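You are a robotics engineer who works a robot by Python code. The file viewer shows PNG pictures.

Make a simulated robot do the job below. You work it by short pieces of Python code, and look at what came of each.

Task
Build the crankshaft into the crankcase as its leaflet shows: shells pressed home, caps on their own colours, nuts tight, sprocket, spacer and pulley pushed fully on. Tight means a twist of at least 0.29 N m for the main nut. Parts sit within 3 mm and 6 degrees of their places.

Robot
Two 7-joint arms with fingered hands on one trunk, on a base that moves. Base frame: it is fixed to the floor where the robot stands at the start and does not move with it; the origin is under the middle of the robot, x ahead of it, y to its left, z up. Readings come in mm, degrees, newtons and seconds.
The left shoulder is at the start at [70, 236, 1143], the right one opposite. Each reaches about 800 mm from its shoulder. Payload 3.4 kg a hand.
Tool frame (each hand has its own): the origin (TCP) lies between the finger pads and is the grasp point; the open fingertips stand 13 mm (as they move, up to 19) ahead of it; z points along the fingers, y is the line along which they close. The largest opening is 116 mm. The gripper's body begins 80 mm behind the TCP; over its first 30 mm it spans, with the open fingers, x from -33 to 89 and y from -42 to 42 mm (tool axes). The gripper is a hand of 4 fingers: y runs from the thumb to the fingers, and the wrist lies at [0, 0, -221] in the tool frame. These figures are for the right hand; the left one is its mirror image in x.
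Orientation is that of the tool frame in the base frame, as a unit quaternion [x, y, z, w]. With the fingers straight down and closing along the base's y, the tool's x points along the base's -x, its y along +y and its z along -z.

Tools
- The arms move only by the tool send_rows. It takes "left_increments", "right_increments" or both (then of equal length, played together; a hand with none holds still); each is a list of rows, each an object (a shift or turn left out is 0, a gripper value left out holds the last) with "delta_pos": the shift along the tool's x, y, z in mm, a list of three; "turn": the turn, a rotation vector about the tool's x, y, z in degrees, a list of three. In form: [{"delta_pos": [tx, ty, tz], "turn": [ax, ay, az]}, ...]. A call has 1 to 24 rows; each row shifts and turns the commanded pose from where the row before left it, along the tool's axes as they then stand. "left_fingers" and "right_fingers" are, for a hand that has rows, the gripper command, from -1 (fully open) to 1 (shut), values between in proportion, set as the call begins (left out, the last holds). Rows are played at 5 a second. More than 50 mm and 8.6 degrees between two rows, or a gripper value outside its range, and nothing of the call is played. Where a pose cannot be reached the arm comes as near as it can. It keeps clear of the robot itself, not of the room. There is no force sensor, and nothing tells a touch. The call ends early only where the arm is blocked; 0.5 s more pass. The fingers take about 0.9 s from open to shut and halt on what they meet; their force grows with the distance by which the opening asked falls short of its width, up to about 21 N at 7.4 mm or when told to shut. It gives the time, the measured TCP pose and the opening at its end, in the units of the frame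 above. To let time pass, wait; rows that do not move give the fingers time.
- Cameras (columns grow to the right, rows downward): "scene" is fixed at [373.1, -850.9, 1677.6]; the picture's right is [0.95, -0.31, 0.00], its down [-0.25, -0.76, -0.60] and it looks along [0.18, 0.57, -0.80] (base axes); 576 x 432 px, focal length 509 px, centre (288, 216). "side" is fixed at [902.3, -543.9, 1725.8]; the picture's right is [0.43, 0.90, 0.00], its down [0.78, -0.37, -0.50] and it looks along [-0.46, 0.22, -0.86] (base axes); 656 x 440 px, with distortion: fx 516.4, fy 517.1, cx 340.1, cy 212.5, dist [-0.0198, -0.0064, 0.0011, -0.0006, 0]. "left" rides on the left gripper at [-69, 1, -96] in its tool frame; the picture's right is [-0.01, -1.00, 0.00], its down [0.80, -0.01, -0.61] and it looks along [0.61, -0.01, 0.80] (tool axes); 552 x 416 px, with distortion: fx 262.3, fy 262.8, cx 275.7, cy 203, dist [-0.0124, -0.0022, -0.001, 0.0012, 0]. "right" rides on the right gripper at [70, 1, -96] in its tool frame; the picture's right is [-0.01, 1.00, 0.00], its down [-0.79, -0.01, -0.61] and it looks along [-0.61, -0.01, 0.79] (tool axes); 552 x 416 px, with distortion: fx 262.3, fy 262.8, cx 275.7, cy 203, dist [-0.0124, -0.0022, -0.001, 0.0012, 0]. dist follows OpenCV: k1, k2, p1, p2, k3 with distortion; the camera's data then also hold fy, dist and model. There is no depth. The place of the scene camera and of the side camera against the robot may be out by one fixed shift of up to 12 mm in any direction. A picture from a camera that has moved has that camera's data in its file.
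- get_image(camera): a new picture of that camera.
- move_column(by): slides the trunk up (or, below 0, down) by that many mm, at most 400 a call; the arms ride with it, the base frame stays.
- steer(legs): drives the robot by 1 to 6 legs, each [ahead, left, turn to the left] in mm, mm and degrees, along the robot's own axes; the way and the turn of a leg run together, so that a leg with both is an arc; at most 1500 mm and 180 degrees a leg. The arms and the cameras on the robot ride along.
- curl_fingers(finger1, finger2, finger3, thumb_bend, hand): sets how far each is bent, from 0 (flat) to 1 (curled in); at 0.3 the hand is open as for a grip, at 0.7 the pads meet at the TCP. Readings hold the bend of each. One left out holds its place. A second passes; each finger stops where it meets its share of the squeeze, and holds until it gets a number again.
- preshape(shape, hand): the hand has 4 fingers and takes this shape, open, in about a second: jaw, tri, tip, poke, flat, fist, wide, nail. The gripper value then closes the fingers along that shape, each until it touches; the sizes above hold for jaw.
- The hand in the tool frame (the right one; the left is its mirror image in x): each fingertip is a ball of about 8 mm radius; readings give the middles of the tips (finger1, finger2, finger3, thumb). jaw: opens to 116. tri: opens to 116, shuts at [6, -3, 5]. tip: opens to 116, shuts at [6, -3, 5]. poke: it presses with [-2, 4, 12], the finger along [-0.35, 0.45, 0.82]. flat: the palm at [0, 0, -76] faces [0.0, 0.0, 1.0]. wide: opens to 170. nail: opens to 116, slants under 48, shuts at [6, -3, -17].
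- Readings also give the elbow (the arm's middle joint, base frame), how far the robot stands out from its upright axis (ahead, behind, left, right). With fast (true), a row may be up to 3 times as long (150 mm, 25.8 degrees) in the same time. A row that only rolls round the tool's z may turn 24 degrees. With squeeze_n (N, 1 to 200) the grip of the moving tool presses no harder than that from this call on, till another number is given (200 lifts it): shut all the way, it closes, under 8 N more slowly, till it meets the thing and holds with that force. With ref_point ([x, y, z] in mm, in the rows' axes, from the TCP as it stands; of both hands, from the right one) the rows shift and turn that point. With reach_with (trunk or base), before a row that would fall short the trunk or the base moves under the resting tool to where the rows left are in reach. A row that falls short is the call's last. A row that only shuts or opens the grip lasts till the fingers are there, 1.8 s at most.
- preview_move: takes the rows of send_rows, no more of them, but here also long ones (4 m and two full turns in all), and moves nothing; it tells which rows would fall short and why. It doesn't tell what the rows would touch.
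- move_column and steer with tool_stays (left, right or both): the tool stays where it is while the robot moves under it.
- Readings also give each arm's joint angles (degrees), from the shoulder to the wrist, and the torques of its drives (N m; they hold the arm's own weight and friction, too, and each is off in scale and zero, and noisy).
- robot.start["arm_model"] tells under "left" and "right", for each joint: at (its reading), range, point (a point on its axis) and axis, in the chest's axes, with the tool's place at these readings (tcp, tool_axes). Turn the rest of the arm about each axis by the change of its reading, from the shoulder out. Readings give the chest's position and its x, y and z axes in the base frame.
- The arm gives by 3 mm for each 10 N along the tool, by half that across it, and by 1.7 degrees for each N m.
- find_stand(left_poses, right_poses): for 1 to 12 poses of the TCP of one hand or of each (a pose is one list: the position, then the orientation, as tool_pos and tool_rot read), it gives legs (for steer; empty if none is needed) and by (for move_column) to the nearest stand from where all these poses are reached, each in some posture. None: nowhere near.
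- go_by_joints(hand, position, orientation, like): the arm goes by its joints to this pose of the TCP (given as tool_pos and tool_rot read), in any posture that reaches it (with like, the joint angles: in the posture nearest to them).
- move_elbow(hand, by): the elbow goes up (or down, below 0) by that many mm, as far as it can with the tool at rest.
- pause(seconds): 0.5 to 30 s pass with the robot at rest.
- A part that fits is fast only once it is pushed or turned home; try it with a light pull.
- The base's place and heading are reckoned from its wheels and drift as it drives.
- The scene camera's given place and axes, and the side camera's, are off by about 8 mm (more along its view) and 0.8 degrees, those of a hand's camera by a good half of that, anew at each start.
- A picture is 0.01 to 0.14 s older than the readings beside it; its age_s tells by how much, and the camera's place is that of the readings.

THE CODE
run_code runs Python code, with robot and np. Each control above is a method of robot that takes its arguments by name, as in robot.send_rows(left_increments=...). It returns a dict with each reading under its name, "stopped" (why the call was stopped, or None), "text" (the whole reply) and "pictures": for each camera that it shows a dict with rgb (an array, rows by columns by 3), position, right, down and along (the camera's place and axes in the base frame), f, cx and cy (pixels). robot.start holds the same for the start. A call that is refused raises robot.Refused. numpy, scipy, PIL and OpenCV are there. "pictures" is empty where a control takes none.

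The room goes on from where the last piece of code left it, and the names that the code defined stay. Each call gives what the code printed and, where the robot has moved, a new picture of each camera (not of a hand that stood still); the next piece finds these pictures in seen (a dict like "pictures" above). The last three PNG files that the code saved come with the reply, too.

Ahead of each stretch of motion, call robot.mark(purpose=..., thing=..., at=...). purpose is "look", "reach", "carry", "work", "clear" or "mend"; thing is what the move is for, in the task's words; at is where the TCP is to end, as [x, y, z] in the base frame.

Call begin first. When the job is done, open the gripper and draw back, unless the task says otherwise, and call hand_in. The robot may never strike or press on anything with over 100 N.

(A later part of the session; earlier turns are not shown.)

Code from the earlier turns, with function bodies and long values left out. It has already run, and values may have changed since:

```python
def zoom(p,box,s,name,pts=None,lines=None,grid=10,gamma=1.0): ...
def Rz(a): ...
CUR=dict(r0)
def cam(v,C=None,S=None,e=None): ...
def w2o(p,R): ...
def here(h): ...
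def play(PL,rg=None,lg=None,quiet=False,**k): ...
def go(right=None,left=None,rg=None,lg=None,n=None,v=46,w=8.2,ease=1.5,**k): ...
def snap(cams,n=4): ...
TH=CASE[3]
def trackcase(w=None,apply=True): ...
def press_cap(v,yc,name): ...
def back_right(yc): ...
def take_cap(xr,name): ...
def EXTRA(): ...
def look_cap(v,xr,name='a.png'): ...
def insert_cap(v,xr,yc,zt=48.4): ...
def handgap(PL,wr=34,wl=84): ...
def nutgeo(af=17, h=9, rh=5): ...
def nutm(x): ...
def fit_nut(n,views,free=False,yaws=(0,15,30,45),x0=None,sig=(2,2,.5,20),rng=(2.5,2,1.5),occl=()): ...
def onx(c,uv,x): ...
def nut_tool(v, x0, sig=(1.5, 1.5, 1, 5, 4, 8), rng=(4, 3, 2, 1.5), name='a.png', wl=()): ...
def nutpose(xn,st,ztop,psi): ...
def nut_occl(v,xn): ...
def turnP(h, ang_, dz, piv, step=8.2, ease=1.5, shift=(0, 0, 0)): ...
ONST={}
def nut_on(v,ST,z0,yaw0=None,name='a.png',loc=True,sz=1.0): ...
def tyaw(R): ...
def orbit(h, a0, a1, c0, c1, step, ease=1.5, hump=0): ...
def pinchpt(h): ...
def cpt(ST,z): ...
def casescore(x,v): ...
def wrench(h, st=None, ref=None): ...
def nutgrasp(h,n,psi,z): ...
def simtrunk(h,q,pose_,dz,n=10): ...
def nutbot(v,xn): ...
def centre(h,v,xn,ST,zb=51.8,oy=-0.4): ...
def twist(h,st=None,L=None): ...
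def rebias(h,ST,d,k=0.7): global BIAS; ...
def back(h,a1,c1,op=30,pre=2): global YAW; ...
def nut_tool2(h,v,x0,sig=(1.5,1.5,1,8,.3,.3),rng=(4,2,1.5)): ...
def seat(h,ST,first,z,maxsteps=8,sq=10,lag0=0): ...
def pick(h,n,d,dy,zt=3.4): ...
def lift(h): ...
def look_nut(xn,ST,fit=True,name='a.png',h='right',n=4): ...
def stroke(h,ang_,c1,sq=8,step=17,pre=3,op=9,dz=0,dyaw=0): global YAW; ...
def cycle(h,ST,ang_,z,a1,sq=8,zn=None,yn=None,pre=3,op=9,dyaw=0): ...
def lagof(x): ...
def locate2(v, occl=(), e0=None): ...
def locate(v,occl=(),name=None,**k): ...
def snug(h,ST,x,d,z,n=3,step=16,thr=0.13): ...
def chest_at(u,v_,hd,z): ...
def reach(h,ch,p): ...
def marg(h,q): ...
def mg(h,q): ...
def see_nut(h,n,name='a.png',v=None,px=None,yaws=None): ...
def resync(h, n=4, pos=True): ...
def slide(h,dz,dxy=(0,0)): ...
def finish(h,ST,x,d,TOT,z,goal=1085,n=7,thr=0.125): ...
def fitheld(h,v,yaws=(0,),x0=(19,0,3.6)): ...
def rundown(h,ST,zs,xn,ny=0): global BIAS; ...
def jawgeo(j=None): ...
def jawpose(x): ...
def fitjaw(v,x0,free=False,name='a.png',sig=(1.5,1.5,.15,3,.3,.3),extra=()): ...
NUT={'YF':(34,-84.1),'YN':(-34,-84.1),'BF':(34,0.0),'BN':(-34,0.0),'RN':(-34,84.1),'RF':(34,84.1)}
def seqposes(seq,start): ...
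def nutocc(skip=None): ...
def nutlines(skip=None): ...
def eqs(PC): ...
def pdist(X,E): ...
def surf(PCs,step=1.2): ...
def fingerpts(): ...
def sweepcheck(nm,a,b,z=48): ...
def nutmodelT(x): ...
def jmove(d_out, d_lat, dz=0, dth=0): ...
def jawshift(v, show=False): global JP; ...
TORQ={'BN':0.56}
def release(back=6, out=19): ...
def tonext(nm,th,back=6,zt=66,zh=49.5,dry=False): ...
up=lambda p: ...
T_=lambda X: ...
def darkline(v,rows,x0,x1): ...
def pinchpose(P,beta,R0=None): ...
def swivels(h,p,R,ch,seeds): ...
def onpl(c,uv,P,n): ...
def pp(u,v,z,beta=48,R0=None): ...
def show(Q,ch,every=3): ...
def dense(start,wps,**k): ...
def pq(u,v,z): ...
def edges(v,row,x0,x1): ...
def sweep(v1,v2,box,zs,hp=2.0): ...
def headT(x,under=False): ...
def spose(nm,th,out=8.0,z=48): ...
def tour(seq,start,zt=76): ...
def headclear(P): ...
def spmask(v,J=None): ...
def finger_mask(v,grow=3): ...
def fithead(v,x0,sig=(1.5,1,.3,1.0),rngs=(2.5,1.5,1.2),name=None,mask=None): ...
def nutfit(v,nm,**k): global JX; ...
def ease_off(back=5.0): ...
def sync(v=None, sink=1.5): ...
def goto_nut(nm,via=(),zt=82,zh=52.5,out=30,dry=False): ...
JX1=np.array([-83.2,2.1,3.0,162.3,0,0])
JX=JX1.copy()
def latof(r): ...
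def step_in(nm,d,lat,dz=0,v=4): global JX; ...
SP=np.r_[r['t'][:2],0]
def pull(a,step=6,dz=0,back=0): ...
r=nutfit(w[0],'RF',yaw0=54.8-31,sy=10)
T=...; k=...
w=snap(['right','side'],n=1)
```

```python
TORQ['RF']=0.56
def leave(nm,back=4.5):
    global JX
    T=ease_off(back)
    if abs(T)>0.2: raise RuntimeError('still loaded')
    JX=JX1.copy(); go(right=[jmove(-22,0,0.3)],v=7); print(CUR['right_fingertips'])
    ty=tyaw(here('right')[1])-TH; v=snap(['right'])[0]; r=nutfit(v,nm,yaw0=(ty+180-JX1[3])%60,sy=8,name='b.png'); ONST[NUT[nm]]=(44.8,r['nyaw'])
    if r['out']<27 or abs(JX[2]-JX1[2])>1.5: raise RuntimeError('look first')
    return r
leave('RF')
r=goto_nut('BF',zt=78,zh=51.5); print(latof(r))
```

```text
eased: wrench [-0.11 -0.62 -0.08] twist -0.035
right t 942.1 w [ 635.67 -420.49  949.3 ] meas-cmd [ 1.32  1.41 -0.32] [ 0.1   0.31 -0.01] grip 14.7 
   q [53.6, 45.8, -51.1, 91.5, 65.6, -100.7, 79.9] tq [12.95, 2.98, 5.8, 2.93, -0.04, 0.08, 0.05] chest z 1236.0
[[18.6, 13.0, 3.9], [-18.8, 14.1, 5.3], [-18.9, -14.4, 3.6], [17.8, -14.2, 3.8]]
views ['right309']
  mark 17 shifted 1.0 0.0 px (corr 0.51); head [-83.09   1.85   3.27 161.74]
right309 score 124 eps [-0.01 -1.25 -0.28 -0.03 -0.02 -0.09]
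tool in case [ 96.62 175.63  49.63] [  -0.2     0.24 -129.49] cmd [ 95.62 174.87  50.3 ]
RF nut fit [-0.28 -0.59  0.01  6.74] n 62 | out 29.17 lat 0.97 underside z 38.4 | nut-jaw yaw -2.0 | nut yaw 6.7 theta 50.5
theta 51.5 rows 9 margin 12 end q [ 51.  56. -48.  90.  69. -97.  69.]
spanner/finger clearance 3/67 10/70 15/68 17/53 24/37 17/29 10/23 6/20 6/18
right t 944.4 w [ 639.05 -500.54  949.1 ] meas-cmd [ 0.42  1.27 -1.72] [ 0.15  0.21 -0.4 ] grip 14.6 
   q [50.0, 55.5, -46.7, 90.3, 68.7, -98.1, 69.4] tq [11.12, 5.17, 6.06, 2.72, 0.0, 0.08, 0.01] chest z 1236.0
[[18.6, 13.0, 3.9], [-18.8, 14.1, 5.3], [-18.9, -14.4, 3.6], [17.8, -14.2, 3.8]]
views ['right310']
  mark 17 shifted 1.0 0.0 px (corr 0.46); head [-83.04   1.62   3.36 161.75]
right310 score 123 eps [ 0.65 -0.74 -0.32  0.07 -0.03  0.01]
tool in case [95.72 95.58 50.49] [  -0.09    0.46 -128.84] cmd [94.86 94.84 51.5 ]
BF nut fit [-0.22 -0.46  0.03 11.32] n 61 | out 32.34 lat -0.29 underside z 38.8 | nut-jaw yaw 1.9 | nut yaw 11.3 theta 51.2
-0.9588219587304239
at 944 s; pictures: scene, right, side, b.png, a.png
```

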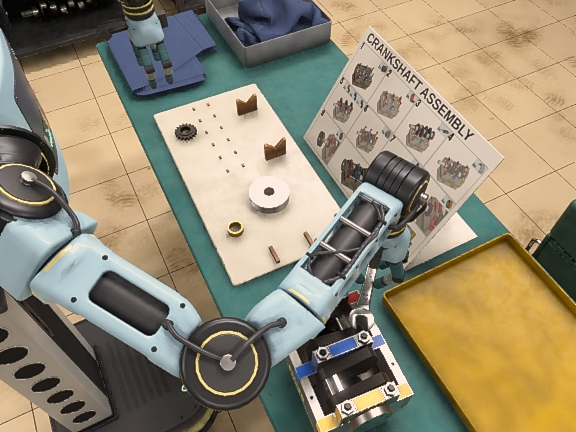

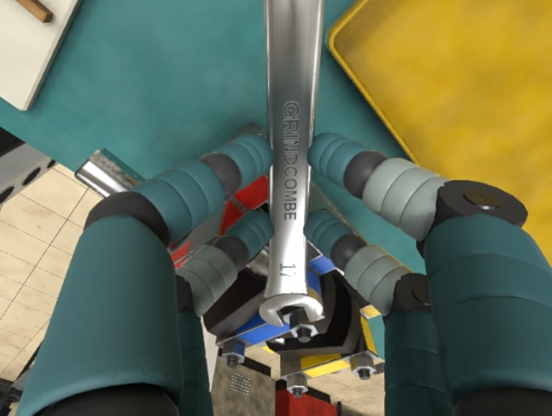

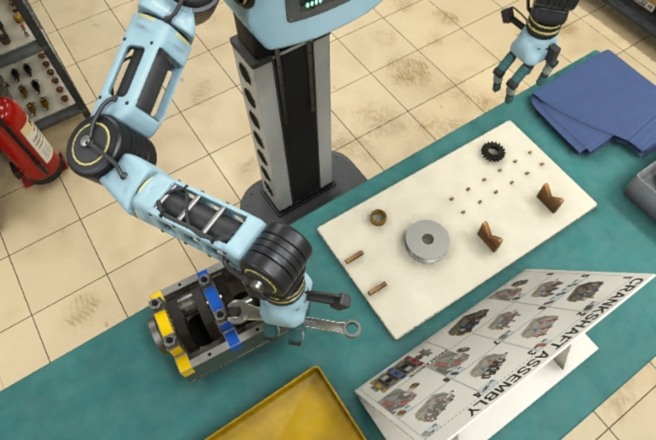

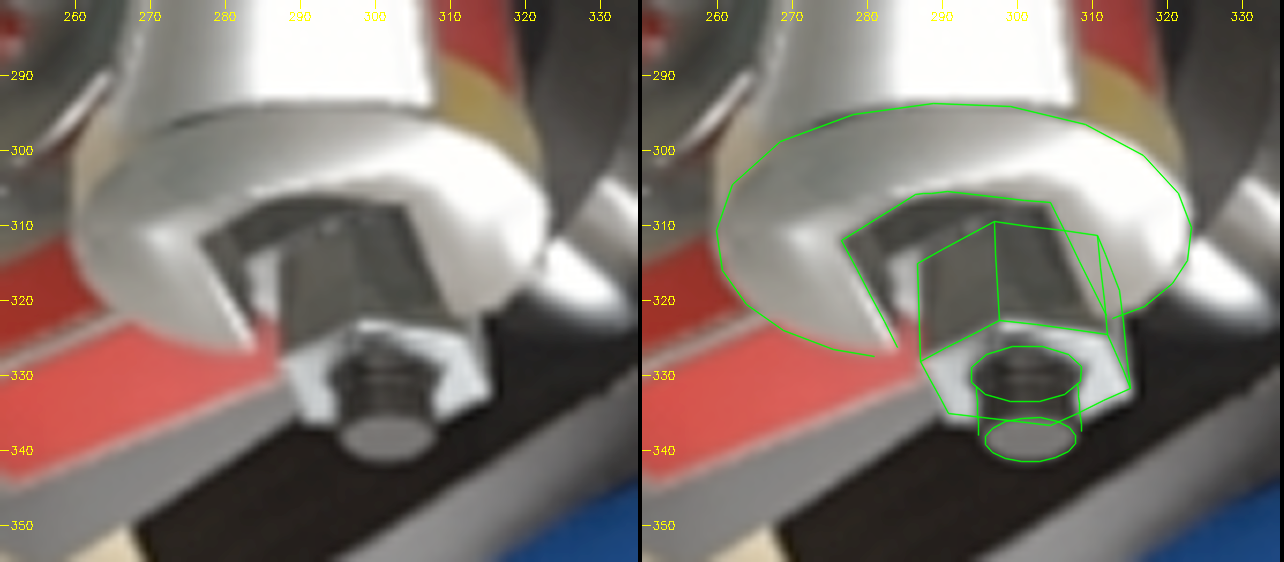

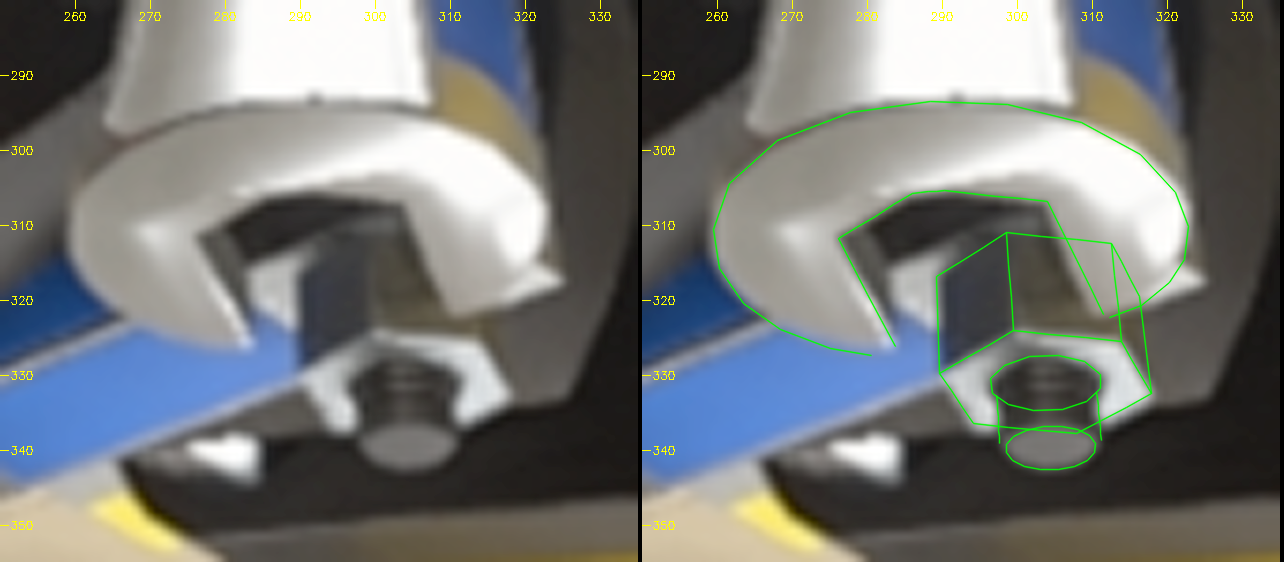

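```python
robot.mark(purpose='work',thing='tighten the blue far main nut with the spanner',at=w2o(*spose('BF',12))[0].round().tolist())
JX1[1]=1.6; JX1[3]=162.6
r=step_in('BF',6.5,-1.3,0.3)
if abs(r['L'])<1.6:
    r=step_in('BF',7,r['L']*0.8,0)
    if r['out']<21 and abs(JX[1]-JX1[1])<2.5:
        r=step_in('BF',r['out']-9.2,np.clip(r['L'],-1,1)*0.7,0,v=6); print(twist('right',L=-91))
```

```text
right t 945.6 w [ 637.78 -506.53  950.7 ] meas-cmd [-0.16  1.87 -0.42] [0.25 0.26 0.11] grip 14.6 
   q [49.5, 56.4, -46.4, 90.7, 69.2, -97.8, 68.5] tq [11.52, 6.22, 6.08, 2.04, 0.04, -0.18, 0.01] chest z 1236.0
   [[18.6, 13.0, 3.9], [-18.8, 14.1, 5.3], [-18.9, -14.4, 3.6], [17.8, -14.2, 3.8]] [ 0.1  -0.15  0.01]
views ['right311']
  mark 17 shifted 1.0 0.0 px (corr 0.46); head [-83.1    1.56   3.46 162.03]
right311 score 117 eps [ 0.62 -1.07 -0.63  0.05 -0.04 -0.12]
tool in case [93.86 90.74 50.7 ] [  -0.06    0.5  -128.49] cmd [93.74 88.31 51.8 ]
BF nut fit [-0.2  -0.44 -0.03 11.42] n 60 | out 26.95 lat 0.10 underside z 38.9 | nut-jaw yaw 1.9 | nut yaw 11.4 theta 51.5
   needed side shift -0.79
right t 946.6 w [ 638.11 -511.73  951.3 ] meas-cmd [1.66 3.56 0.18] [0.2  0.11 0.37] grip 14.3 
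   q [49.3, 57.2, -46.0, 90.6, 69.6, -97.6, 67.7] tq [10.16, 8.19, 5.6, 1.34, -0.49, -1.1, -0.06] chest z 1236.0
   [[18.6, 13.0, 3.9], [-18.9, 13.9, 5.7], [-19.2, -15.4, 5.2], [17.8, -14.2, 3.8]] [-0.05 -1.21 -0.06]
views ['right312']
  mark 17 shifted 0.0 -1.0 px (corr 0.43); head [-82.73   0.8    3.84 162.45]
right312 score 113 eps [-0.38 -1.63 -1.13  0.01 -0.02 -0.1 ]
tool in case [93.09 84.15 51.41] [   0.11    0.46 -128.27] cmd [91.81 81.55 51.8 ]
BF nut fit [-0.31 -0.79 -0.07  2.55] n 51 | out 21.38 lat 1.29 underside z 39.1 | nut-jaw yaw -6.7 | nut yaw 2.6 theta 51.7
   needed side shift 1.18
at 947 s; pictures: scene, right, side, a.png
```

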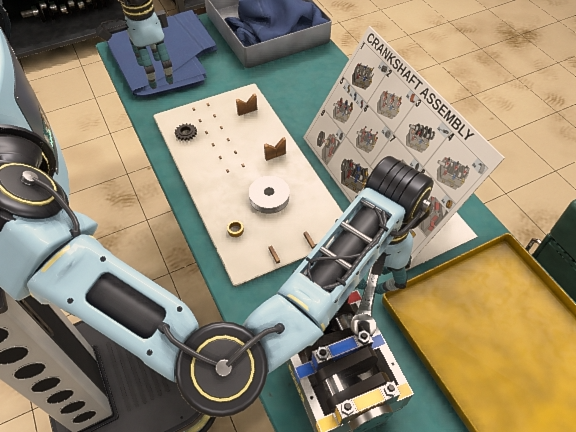

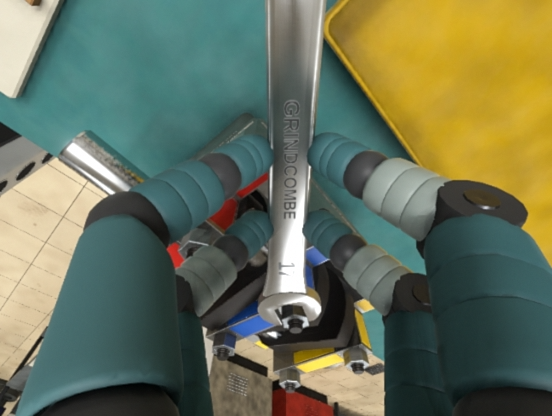

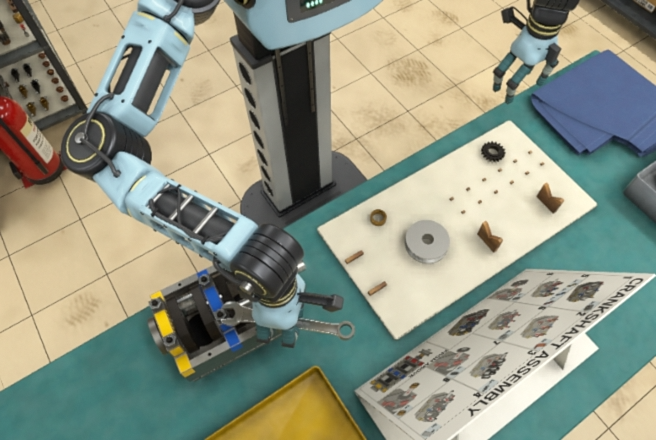

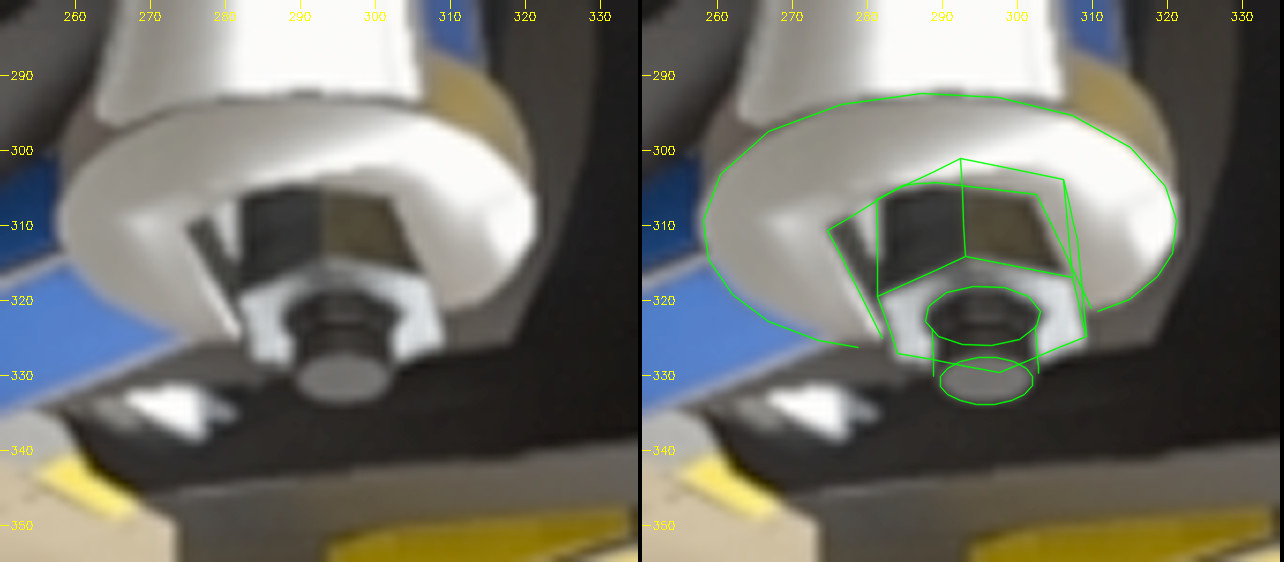

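```python
ONST[NUT['BF']]=(44.8,2.6); piv=np.r_[r['t'][:2],0]
p,R=here('right'); c0=p+R@piv; Q=Rz(-6.5); d=R@jawpose(JX1)[1][:,0]; d[2]=0
go(right=[(p-d*4.0,R),(c0+Q@(p-d*5.0-c0),Q@R)],v=4,w=4); print(CUR['right_fingertips'],wrench('right'))
v=snap(['right'])[0]; r=nutfit(v,'BF'); print(latof(r))
```

```text
right t 948.4 w [ 647.85 -516.15  950.  ] meas-cmd [-0.25  1.25 -1.12] [ 0.15 -0.06  0.2 ] grip 14.3 
   q [50.3, 55.4, -45.8, 87.3, 68.1, -98.0, 72.2] tq [12.34, 4.96, 6.14, 2.38, -0.06, 0.1, -0.05] chest z 1236.0
[[18.6, 13.0, 3.9], [-18.9, 13.9, 5.7], [-19.2, -15.4, 5.2], [17.8, -14.2, 3.8]] [-0.09  0.07 -0.05]
views ['right313']
  mark 17 shifted -0.5 -1.0 px (corr 0.44); head [-82.86   0.75   3.67 162.78]
right313 score 92 eps [ 0.49 -2.13 -0.6   0.04  0.02 -0.19]
tool in case [103.82  78.62  50.88] [   0.08    0.16 -134.97] cmd [103.33  78.68  51.8 ]
BF nut fit [-0.08 -0.75  0.02  3.23] n 55 | out 23.44 lat 1.09 underside z 39.0 | nut-jaw yaw 1.0 | nut yaw 3.2 theta 45.0
1.1168066587306216
at 948 s; pictures: scene, right, side, a.png
```

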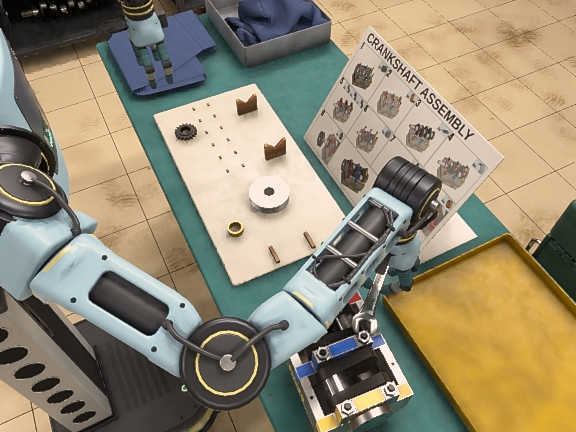

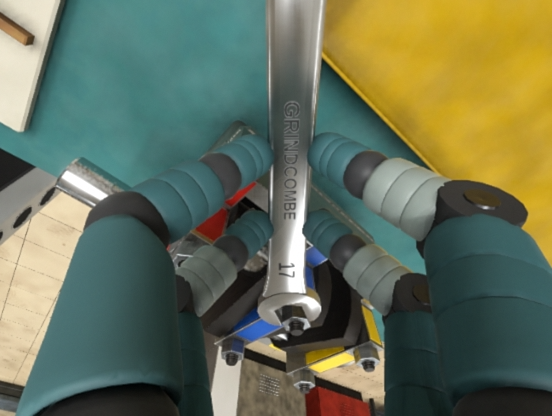

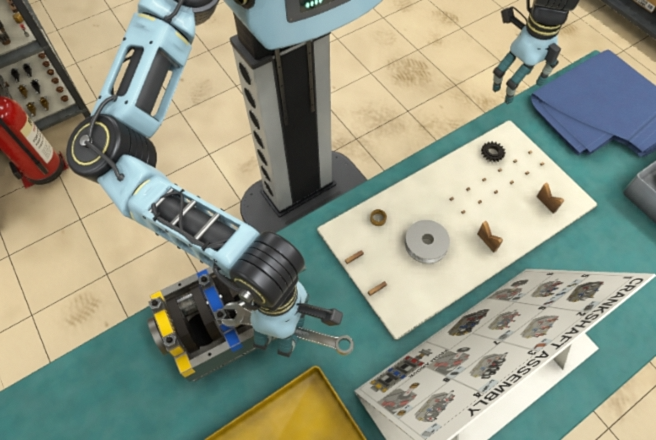

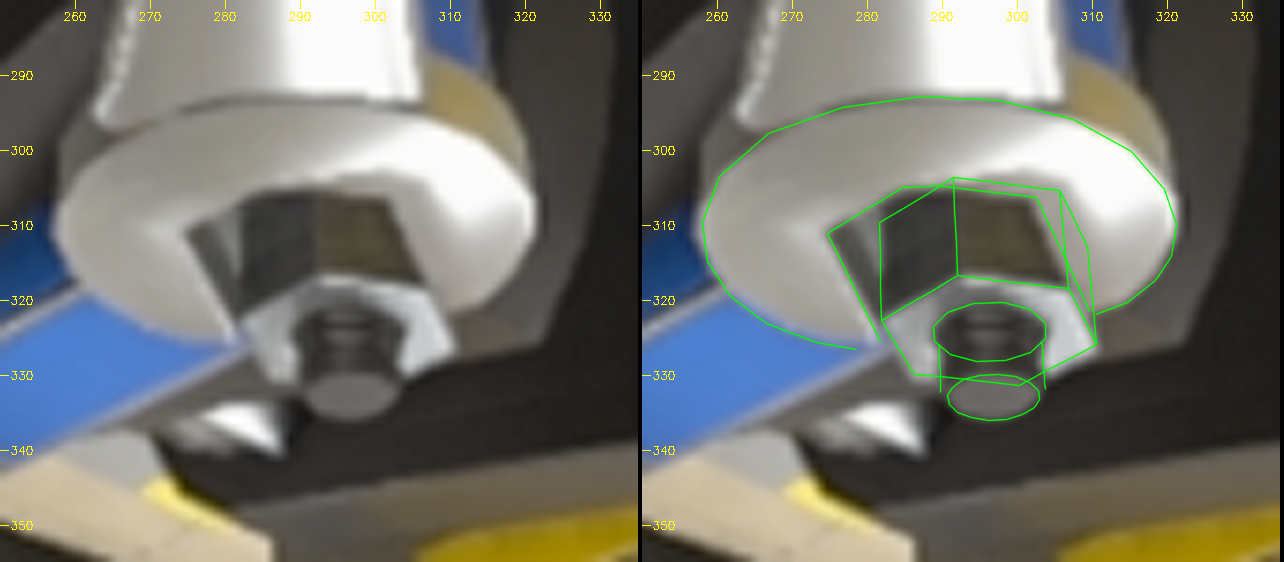

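```python
JX1=np.array([-82.9,0.9,3.6,163.0,0,0])
r=step_in('BF',6,0.7,0,v=3)
if r['out']<19.5 and abs(JX[1]-JX1[1])<2.5:
    r=step_in('BF',r['out']-9.0,np.clip(r['L'],-1,1)*0.7,0,v=6); print(twist('right',L=-91))
```

```text
right t 949.5 w [ 645.79 -521.43  949.5 ] meas-cmd [ 0.8   1.17 -1.62] [ 0.15 -0.06  0.36] grip 14.3 
   q [49.6, 56.6, -45.4, 88.0, 68.6, -97.6, 71.9] tq [11.18, 5.9, 6.24, 2.79, 0.07, 0.09, -0.02] chest z 1236.0
   [[18.6, 13.0, 3.9], [-18.9, 13.9, 5.7], [-19.2, -15.4, 5.2], [17.8, -14.2, 3.8]] [ 0.04  0.11 -0.02]
views ['right314']
  mark 17 shifted 0.0 -1.0 px (corr 0.45); head [-82.94   0.94   3.72 163.03]
right314 score 81 eps [-0.55 -2.26 -0.15  0.06  0.04 -0.16]
tool in case [100.29  73.33  50.74] [   0.13    0.25 -134.85] cmd [99.9  73.71 51.8 ]
BF nut fit [-0.31 -0.98 -0.02  3.44] n 52 | out 17.24 lat 0.80 underside z 38.7 | nut-jaw yaw 1.3 | nut yaw 3.4 theta 45.2
   needed side shift 0.13
right t 950.5 w [ 642.48 -530.19  950.5 ] meas-cmd [ 0.99 -0.12 -0.62] [ 0.15 -0.06  0.2 ] grip 14.3 
   q [48.8, 58.0, -44.9, 88.5, 69.2, -97.2, 71.3] tq [11.16, 6.36, 6.39, 2.56, -0.05, 0.08, 0.0] chest z 1236.0
   [[18.6, 13.0, 3.9], [-18.9, 13.9, 5.7], [-19.2, -15.4, 5.2], [17.8, -14.2, 3.8]] [-0.07  0.06  0.  ]
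views ['right315']
  mark 17 shifted -1.0 -1.0 px (corr 0.47); head [-82.61   0.36   3.85 163.59]
right315 score 83 eps [-0.48 -1.33 -1.06  0.04  0.05 -0.04]
tool in case [96.56 65.93 50.71] [   0.15    0.2  -134.84] cmd [95.95 66.47 51.8 ]
BF nut fit [-0.33 -0.7  -0.02 -2.28] n 40 | out 9.21 lat 0.58 underside z 38.6 | nut-jaw yaw -3.8 | nut yaw 57.7 theta 45.2
   needed side shift 0.51
0.029683020040001607
at 950 s; pictures: scene, right, side, a.png
```

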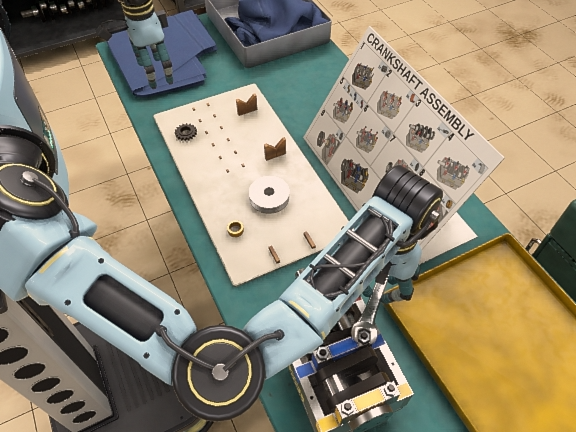

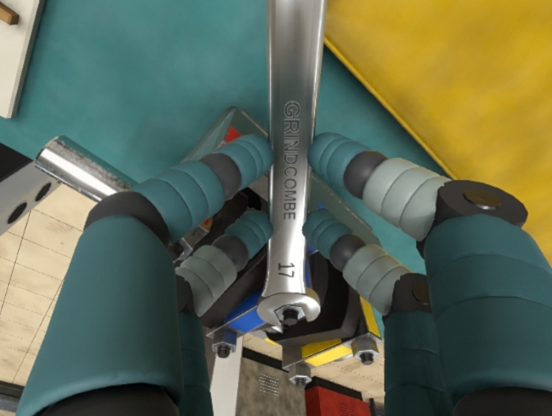

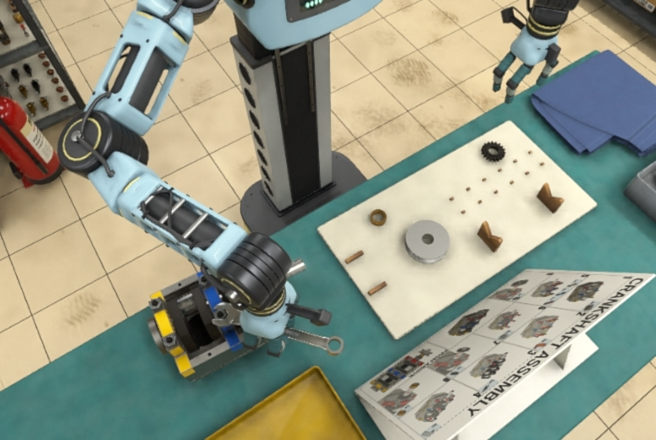

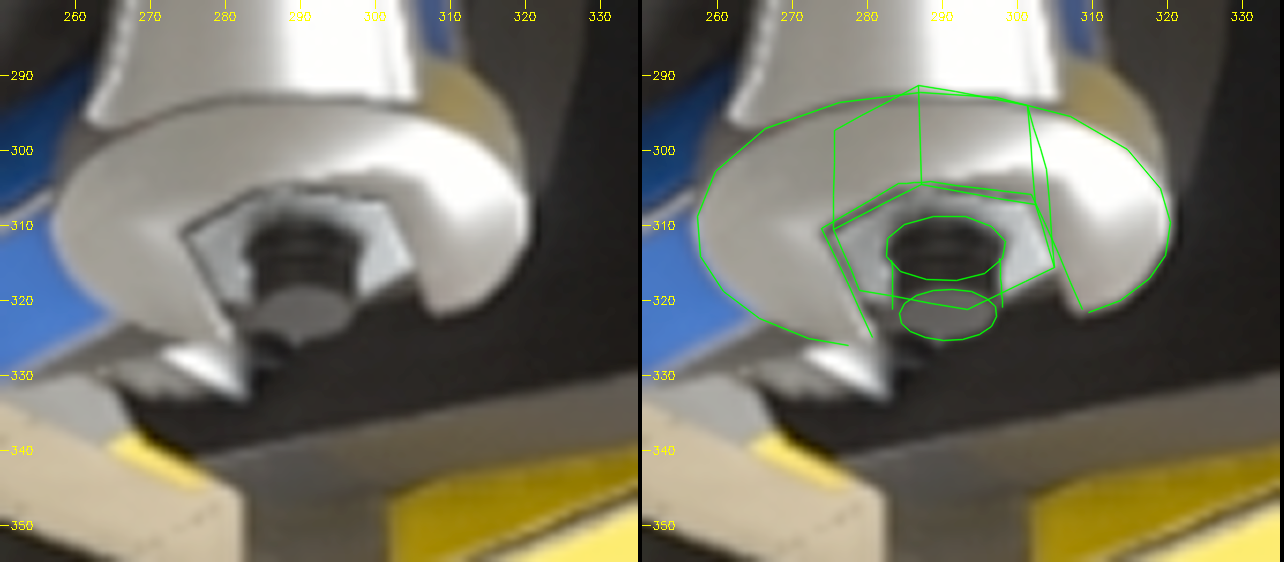

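```python
SP=np.r_[r['t'][:2],0]; print(SP)
T=pull(32,dz=0.4); tot=32
while T<0.54 and tot<75:
    a=min(20,max(5,(0.6-T)/0.018)); T=pull(a); tot+=a
print(tot)
w=snap(['right','side'],n=1); print(tyaw(here('right')[1])-TH+180); trackcase(w[1],apply=False)
zoom(cam(w[0]),(250,280,335,355),8,'a.png',gamma=.75)
```

```text
[-91.61   2.4    0.  ]
right t 952.3 w [ 670.98 -568.95  949.4 ] meas-cmd [ 1.13  2.94 -2.12] [0.31 0.28 0.38] grip 14.4 
   q [52.0, 55.4, -44.1, 76.0, 67.3, -97.2, 93.0] tq [12.87, 6.21, 6.66, 2.02, -0.68, 0.86, 0.2] chest z 1235.4
  wrench [-0.61  0.89  0.2 ] twist 0.450 side force 2.7 tips [[18.6, 13.0, 3.9], [-18.9, 13.9, 5.7], [-19.2, -15.4, 5.2], [18.0, -14.5, 4.0]]
right t 953.5 w [ 674.52 -581.9   950.2 ] meas-cmd [ 1.46  2.92 -1.32] [0.55 0.27 0.28] grip 14.2 
   q [51.8, 55.5, -42.9, 73.8, 66.9, -97.0, 98.9] tq [13.01, 7.86, 6.28, 1.53, -1.06, 0.28, 0.16] chest z 1235.5
  wrench [-0.99  0.44  0.16] twist 0.564 side force 4.4 tips [[18.8, 12.1, 4.1], [-18.9, 13.9, 5.7], [-19.2, -15.4, 5.2], [19.3, -15.6, 4.4]]
40.32750245100196
views ['right316', 'side316']
4.672497548998024
case moved [-0.17  1.5   0.   -0.44]
at 954 s; pictures: scene, right, side, a.png
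```

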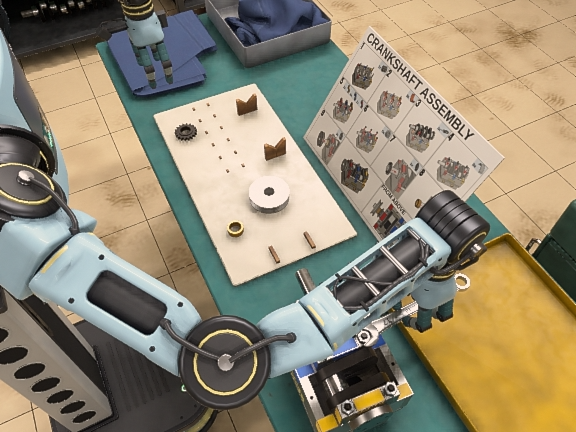

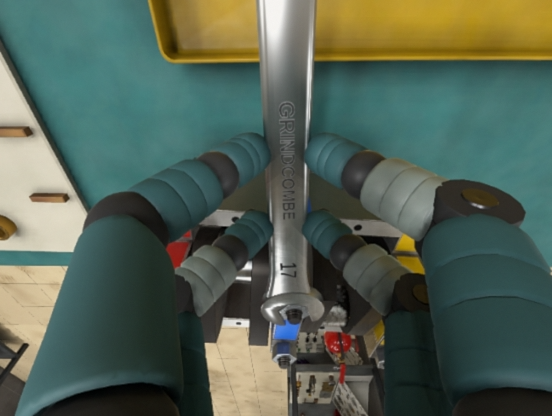

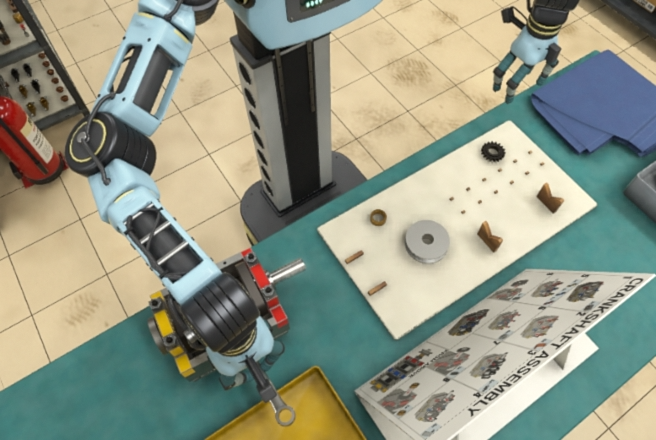

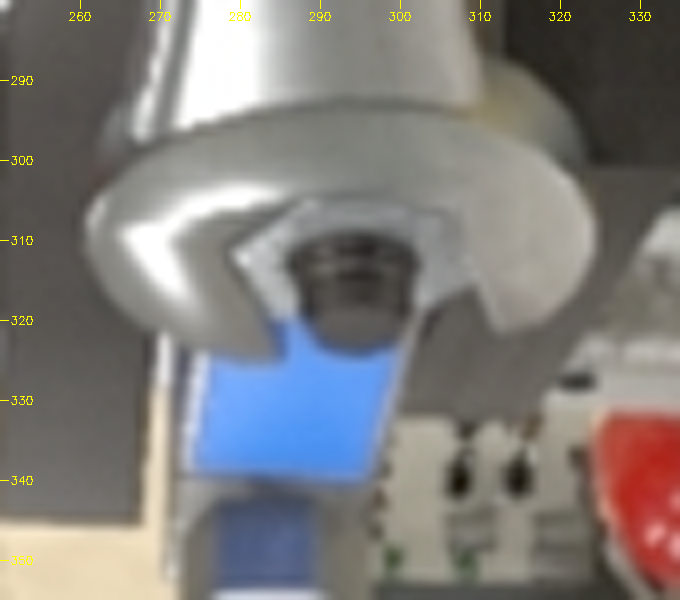

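```python
TORQ['BF']=0.54
r=leave('BF'); JX1=np.array([-82.8,JX[1],3.8,163.0-(JX[1]-0.9)*0.7,0,0]); print(JX1)
r=goto_nut('YF',zt=78,zh=52); print(latof(r))
```

```text
eased: wrench [ 0.11 -0.06 -0.01] twist -0.056
right t 956.0 w [ 691.72 -566.32  950.9 ] meas-cmd [ 1.09  0.53 -0.92] [ 0.56  0.18 -0.07] grip 13.2 
   q [55.6, 50.7, -44.4, 68.9, 64.3, -97.6, 94.3] tq [12.99, 4.73, 5.15, 2.69, -0.01, 0.12, -0.03] chest z 1235.7
[[18.6, 12.5, 4.2], [-18.9, 13.9, 5.7], [-19.2, -15.4, 5.2], [19.4, -13.5, 4.3]]
views ['right317']
  mark 17 shifted -0.5 -1.0 px (corr 0.80); head [-82.98   0.89   3.6  163.39]
right317 score 74 eps [-0.46 -1.9  -0.1  -0.01 -0.01  0.01]
tool in case [143.86  26.46  51.89] [  -0.09    0.77 -170.83] cmd [142.67  26.67  52.5 ]
BF nut fit [-0.4  -0.89  0.05 23.44] n 51 | out 31.43 lat 0.39 underside z 40.2 | nut-jaw yaw -2.3 | nut yaw 23.4 theta 9.2
[-82.8    0.89   3.8  163.     0.     0.  ]
theta 12.5 rows 9 margin 15 end q [ 57.  54. -44.  58.  65. -95.  79.]
spanner/finger clearance 5/72 12/75 15/76 19/72 24/74 15/75 9/73 6/70 6/68
right t 958.4 w [ 696.85 -642.29  948.9 ] meas-cmd [ 2.92  0.92 -2.42] [ 0.44  0.18 -0.05] grip 13.2 
   q [57.0, 53.3, -42.8, 57.7, 63.8, -95.4, 78.4] tq [12.54, 5.3, 4.76, 2.74, 0.0, 0.1, -0.02] chest z 1235.7
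[[18.6, 12.5, 4.2], [-18.9, 13.9, 5.7], [-19.2, -15.4, 5.2], [19.4, -13.5, 4.3]]
views ['right318']
  mark 17 shifted -0.5 -1.0 px (corr 0.88); head [-83.14   0.99   3.66 163.32]
right318 score 62 eps [-1.72 -1.93 -1.24 -0.07 -0.03  0.07]
tool in case [142.23 -49.59  49.01] [  -0.1     0.52 -167.5 ] cmd [141.16 -49.72  52.  ]
YF nut fit [-0.23 -0.97  0.04 33.19] n 55 | out 32.08 lat -1.03 underside z 37.3 | nut-jaw yaw 4.0 | nut yaw 33.2 theta 12.5
-1.566446799248093
at 958 s; pictures: scene, right, side, b.png, a.png
```

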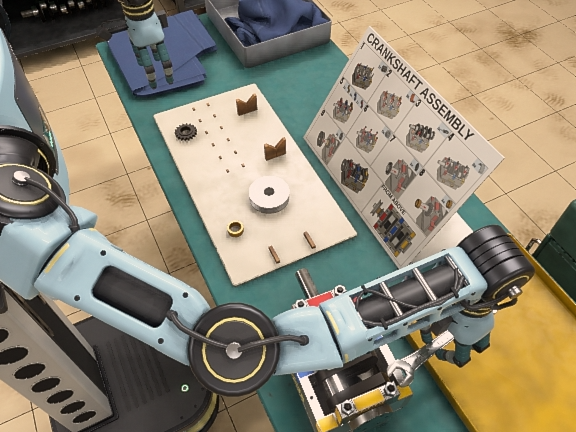

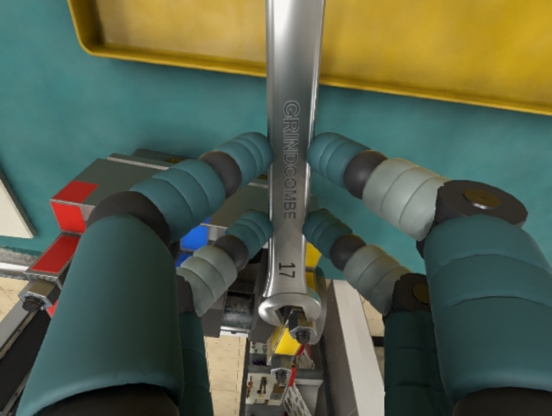

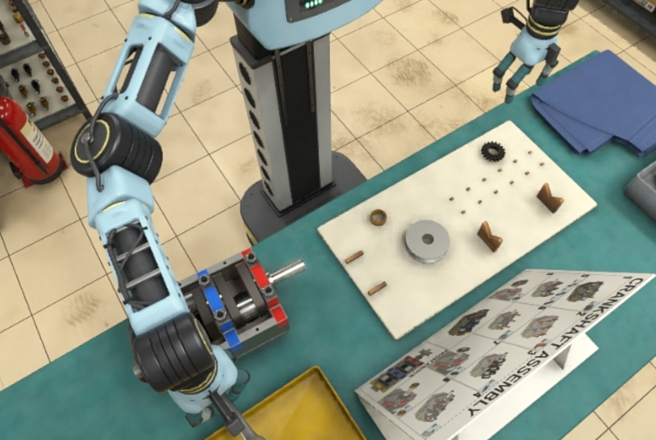

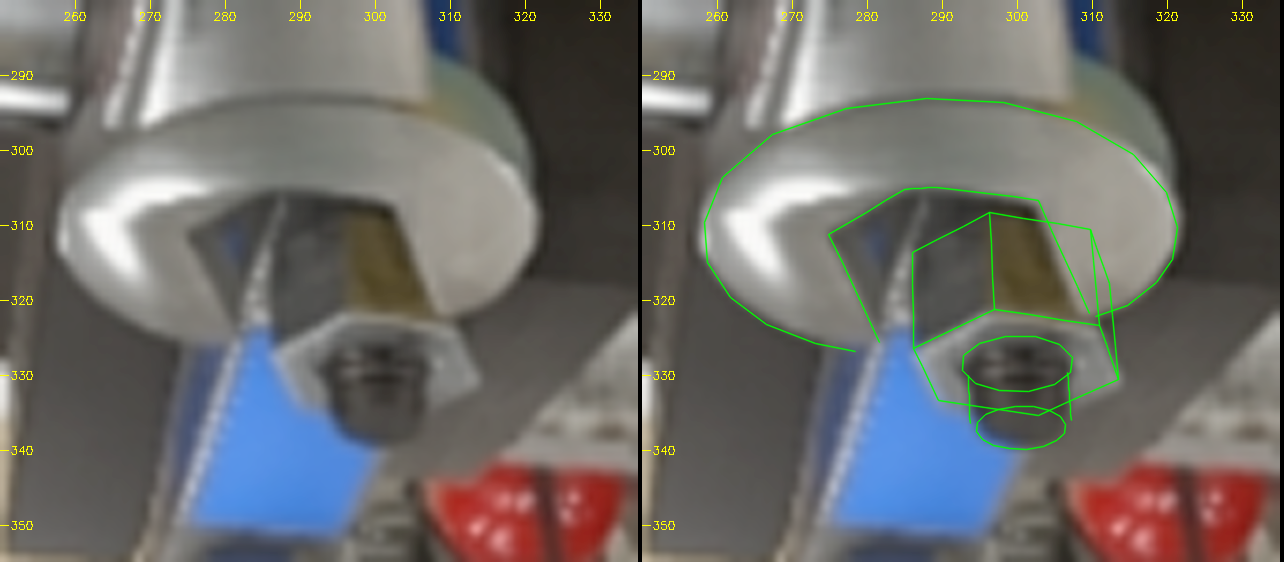

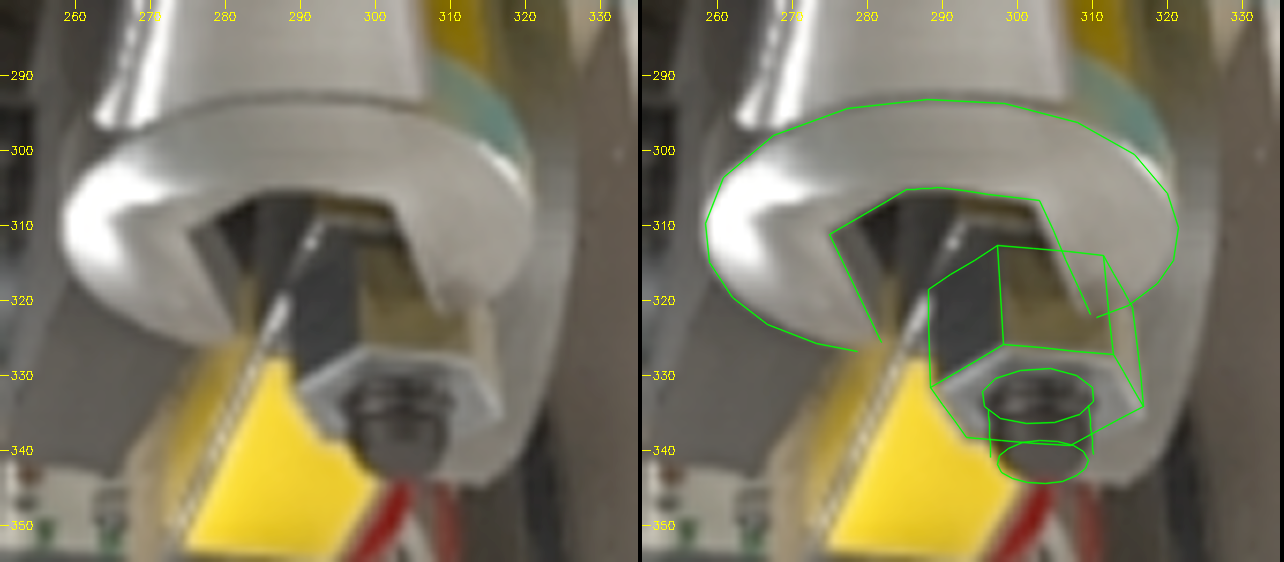

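```python
robot.mark(purpose='work',thing='tighten the yellow far main nut with the spanner',at=w2o(*spose('YF',-20))[0].round().tolist())
ONST[NUT['YF']]=(44.8,32.0); JX=JX1.copy(); piv=np.r_[r['t'][:2],0]
p,R=here('right'); c0=p+R@piv; Q=Rz(2.5); p2,R2=jmove(5.5,-1.5,1.6); c0=c0+(p2-p)*0; c1=p+R@piv
go(right=[(c1+Q@(p2-c1),Q@R2)],v=4,w=3)
v=snap(['right'])[0]; r=nutfit(v,'YF'); print(latof(r))
```

```text
right t 959.5 w [ 688.26 -641.48  950.4 ] meas-cmd [-0.14  1.53 -2.52] [0.32 0.17 0.11] grip 13.2 
   q [55.7, 54.8, -42.4, 60.5, 64.7, -95.9, 76.9] tq [11.95, 6.7, 4.97, 2.78, 0.09, -0.03, -0.04] chest z 1235.7
views ['right319']
  mark 17 shifted -0.5 -1.0 px (corr 0.86); head [-83.07   0.92   3.68 163.23]
right319 score 59 eps [-0.33 -3.5  -0.89 -0.01 -0.   -0.04]
tool in case [135.73 -49.72  50.69] [  -0.21    0.52 -164.9 ] cmd [135.64 -49.21  53.6 ]
YF nut fit [-0.47 -1.17  0.02 32.22] n 48 | out 25.78 lat 0.63 underside z 39.1 | nut-jaw yaw 0.4 | nut yaw 32.2 theta 15.1
0.06699891206866071
at 959 s; pictures: scene, right, side, a.png
```

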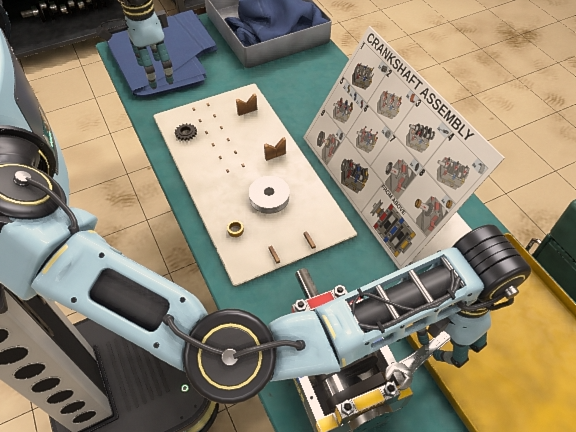

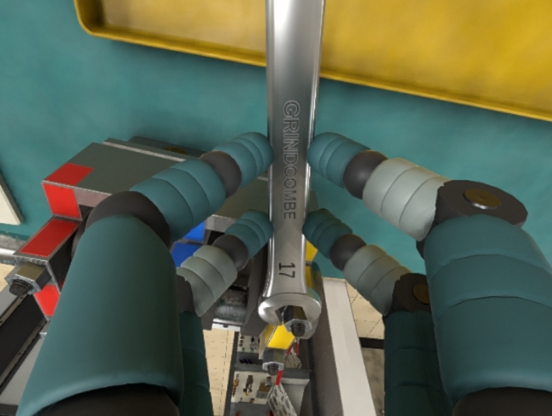

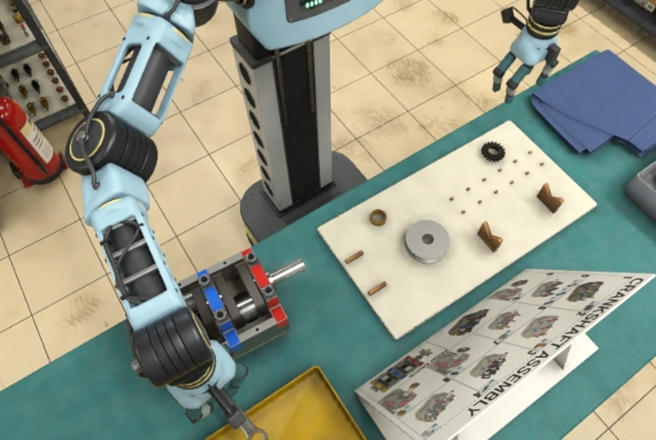

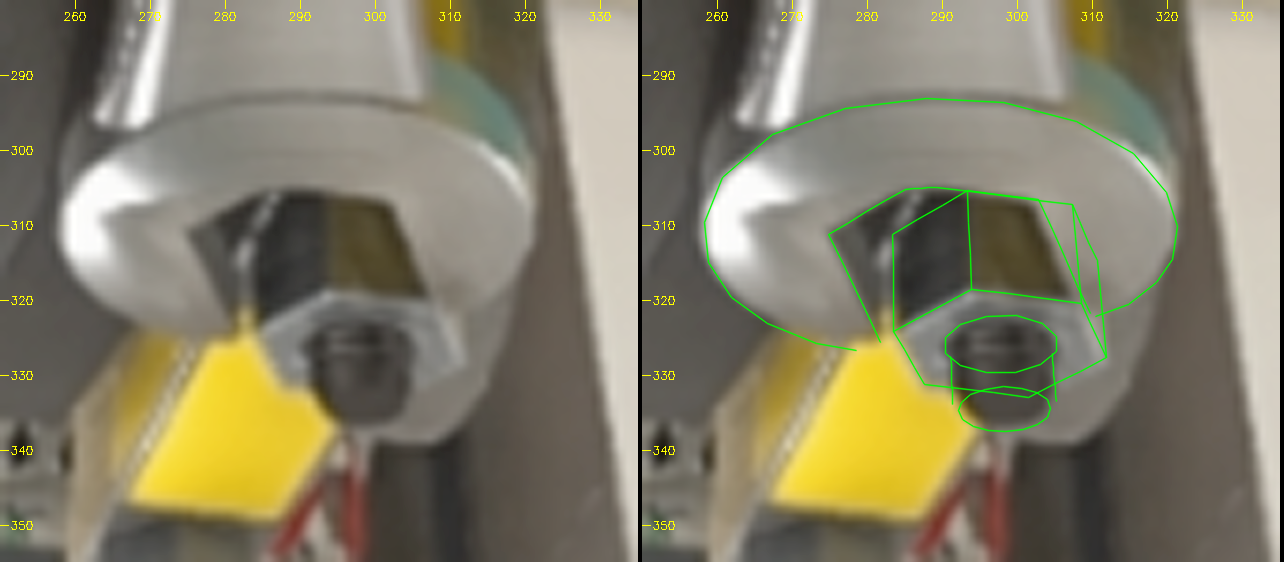

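```python
r=step_in('YF',7.5,0.1,0,v=3.5)
if r['out']<20.5 and abs(JX[1]-JX1[1])<2.5 and abs(wrench('right')[1])<0.7:
    r=step_in('YF',r['out']-9.0,np.clip(r['L'],-1,1)*0.7,0,v=6); print(twist('right',L=-91))
```

```text
right t 960.7 w [ 681.78 -648.1   950.6 ] meas-cmd [-0.44 -0.81 -2.32] [0.32 0.17 0.11] grip 13.7 
   q [56.0, 57.5, -45.2, 62.6, 67.8, -94.8, 77.7] tq [12.45, 6.84, 5.06, 2.53, 0.03, 0.06, -0.01] chest z 1233.9
   [[18.8, 13.5, 4.3], [-18.9, 13.9, 5.7], [-19.2, -15.2, 4.3], [18.2, -13.8, 3.9]] [ 0.02  0.06 -0.01]
views ['right320']
  mark 17 shifted -0.5 -0.5 px (corr 0.86); head [-83.16   0.85   3.5  163.3 ]
right320 score 50 eps [ 1.38 -1.56  0.16  0.05  0.01 -0.09]
tool in case [130.84 -54.01  51.78] [  -0.18    0.6  -165.03] cmd [129.22 -53.1   53.6 ]
YF nut fit [-0.2  -1.14 -0.04 33.06] n 42 | out 19.11 lat 1.24 underside z 40.3 | nut-jaw yaw 1.4 | nut yaw 33.1 theta 15.0
   needed side shift 0.72
right t 961.8 w [ 673.82 -652.9   949.1 ] meas-cmd [ 0.1  -0.13 -3.82] [0.32 0.17 0.11] grip 13.7 
   q [54.2, 59.6, -44.6, 65.0, 69.0, -94.5, 78.1] tq [11.25, 7.18, 5.66, 2.76, 0.1, 0.09, 0.0] chest z 1234.0
   [[18.8, 13.5, 4.3], [-18.9, 13.9, 4.5], [-19.2, -15.2, 4.3], [18.2, -13.8, 3.9]] [0.08 0.11 0.  ]
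views ['right321']
  mark 17 shifted 0.0 -0.5 px (corr 0.86); head [-83.13   1.07   3.49 163.04]
right321 score 56 eps [ 1.5  -1.81  0.4  -0.01 -0.02  0.02]
tool in case [122.3  -58.4   51.21] [  -0.15    0.54 -164.85] cmd [120.38 -58.03  53.6 ]
YF nut fit [ 0.23 -1.04 -0.09 31.27] n 34 | out 9.00 lat 0.89 underside z 39.7 | nut-jaw yaw -0.8 | nut yaw 31.3 theta 15.1
   needed side shift 0.09
-0.0321881091238633
at 962 s; pictures: scene, right, side, a.png
```

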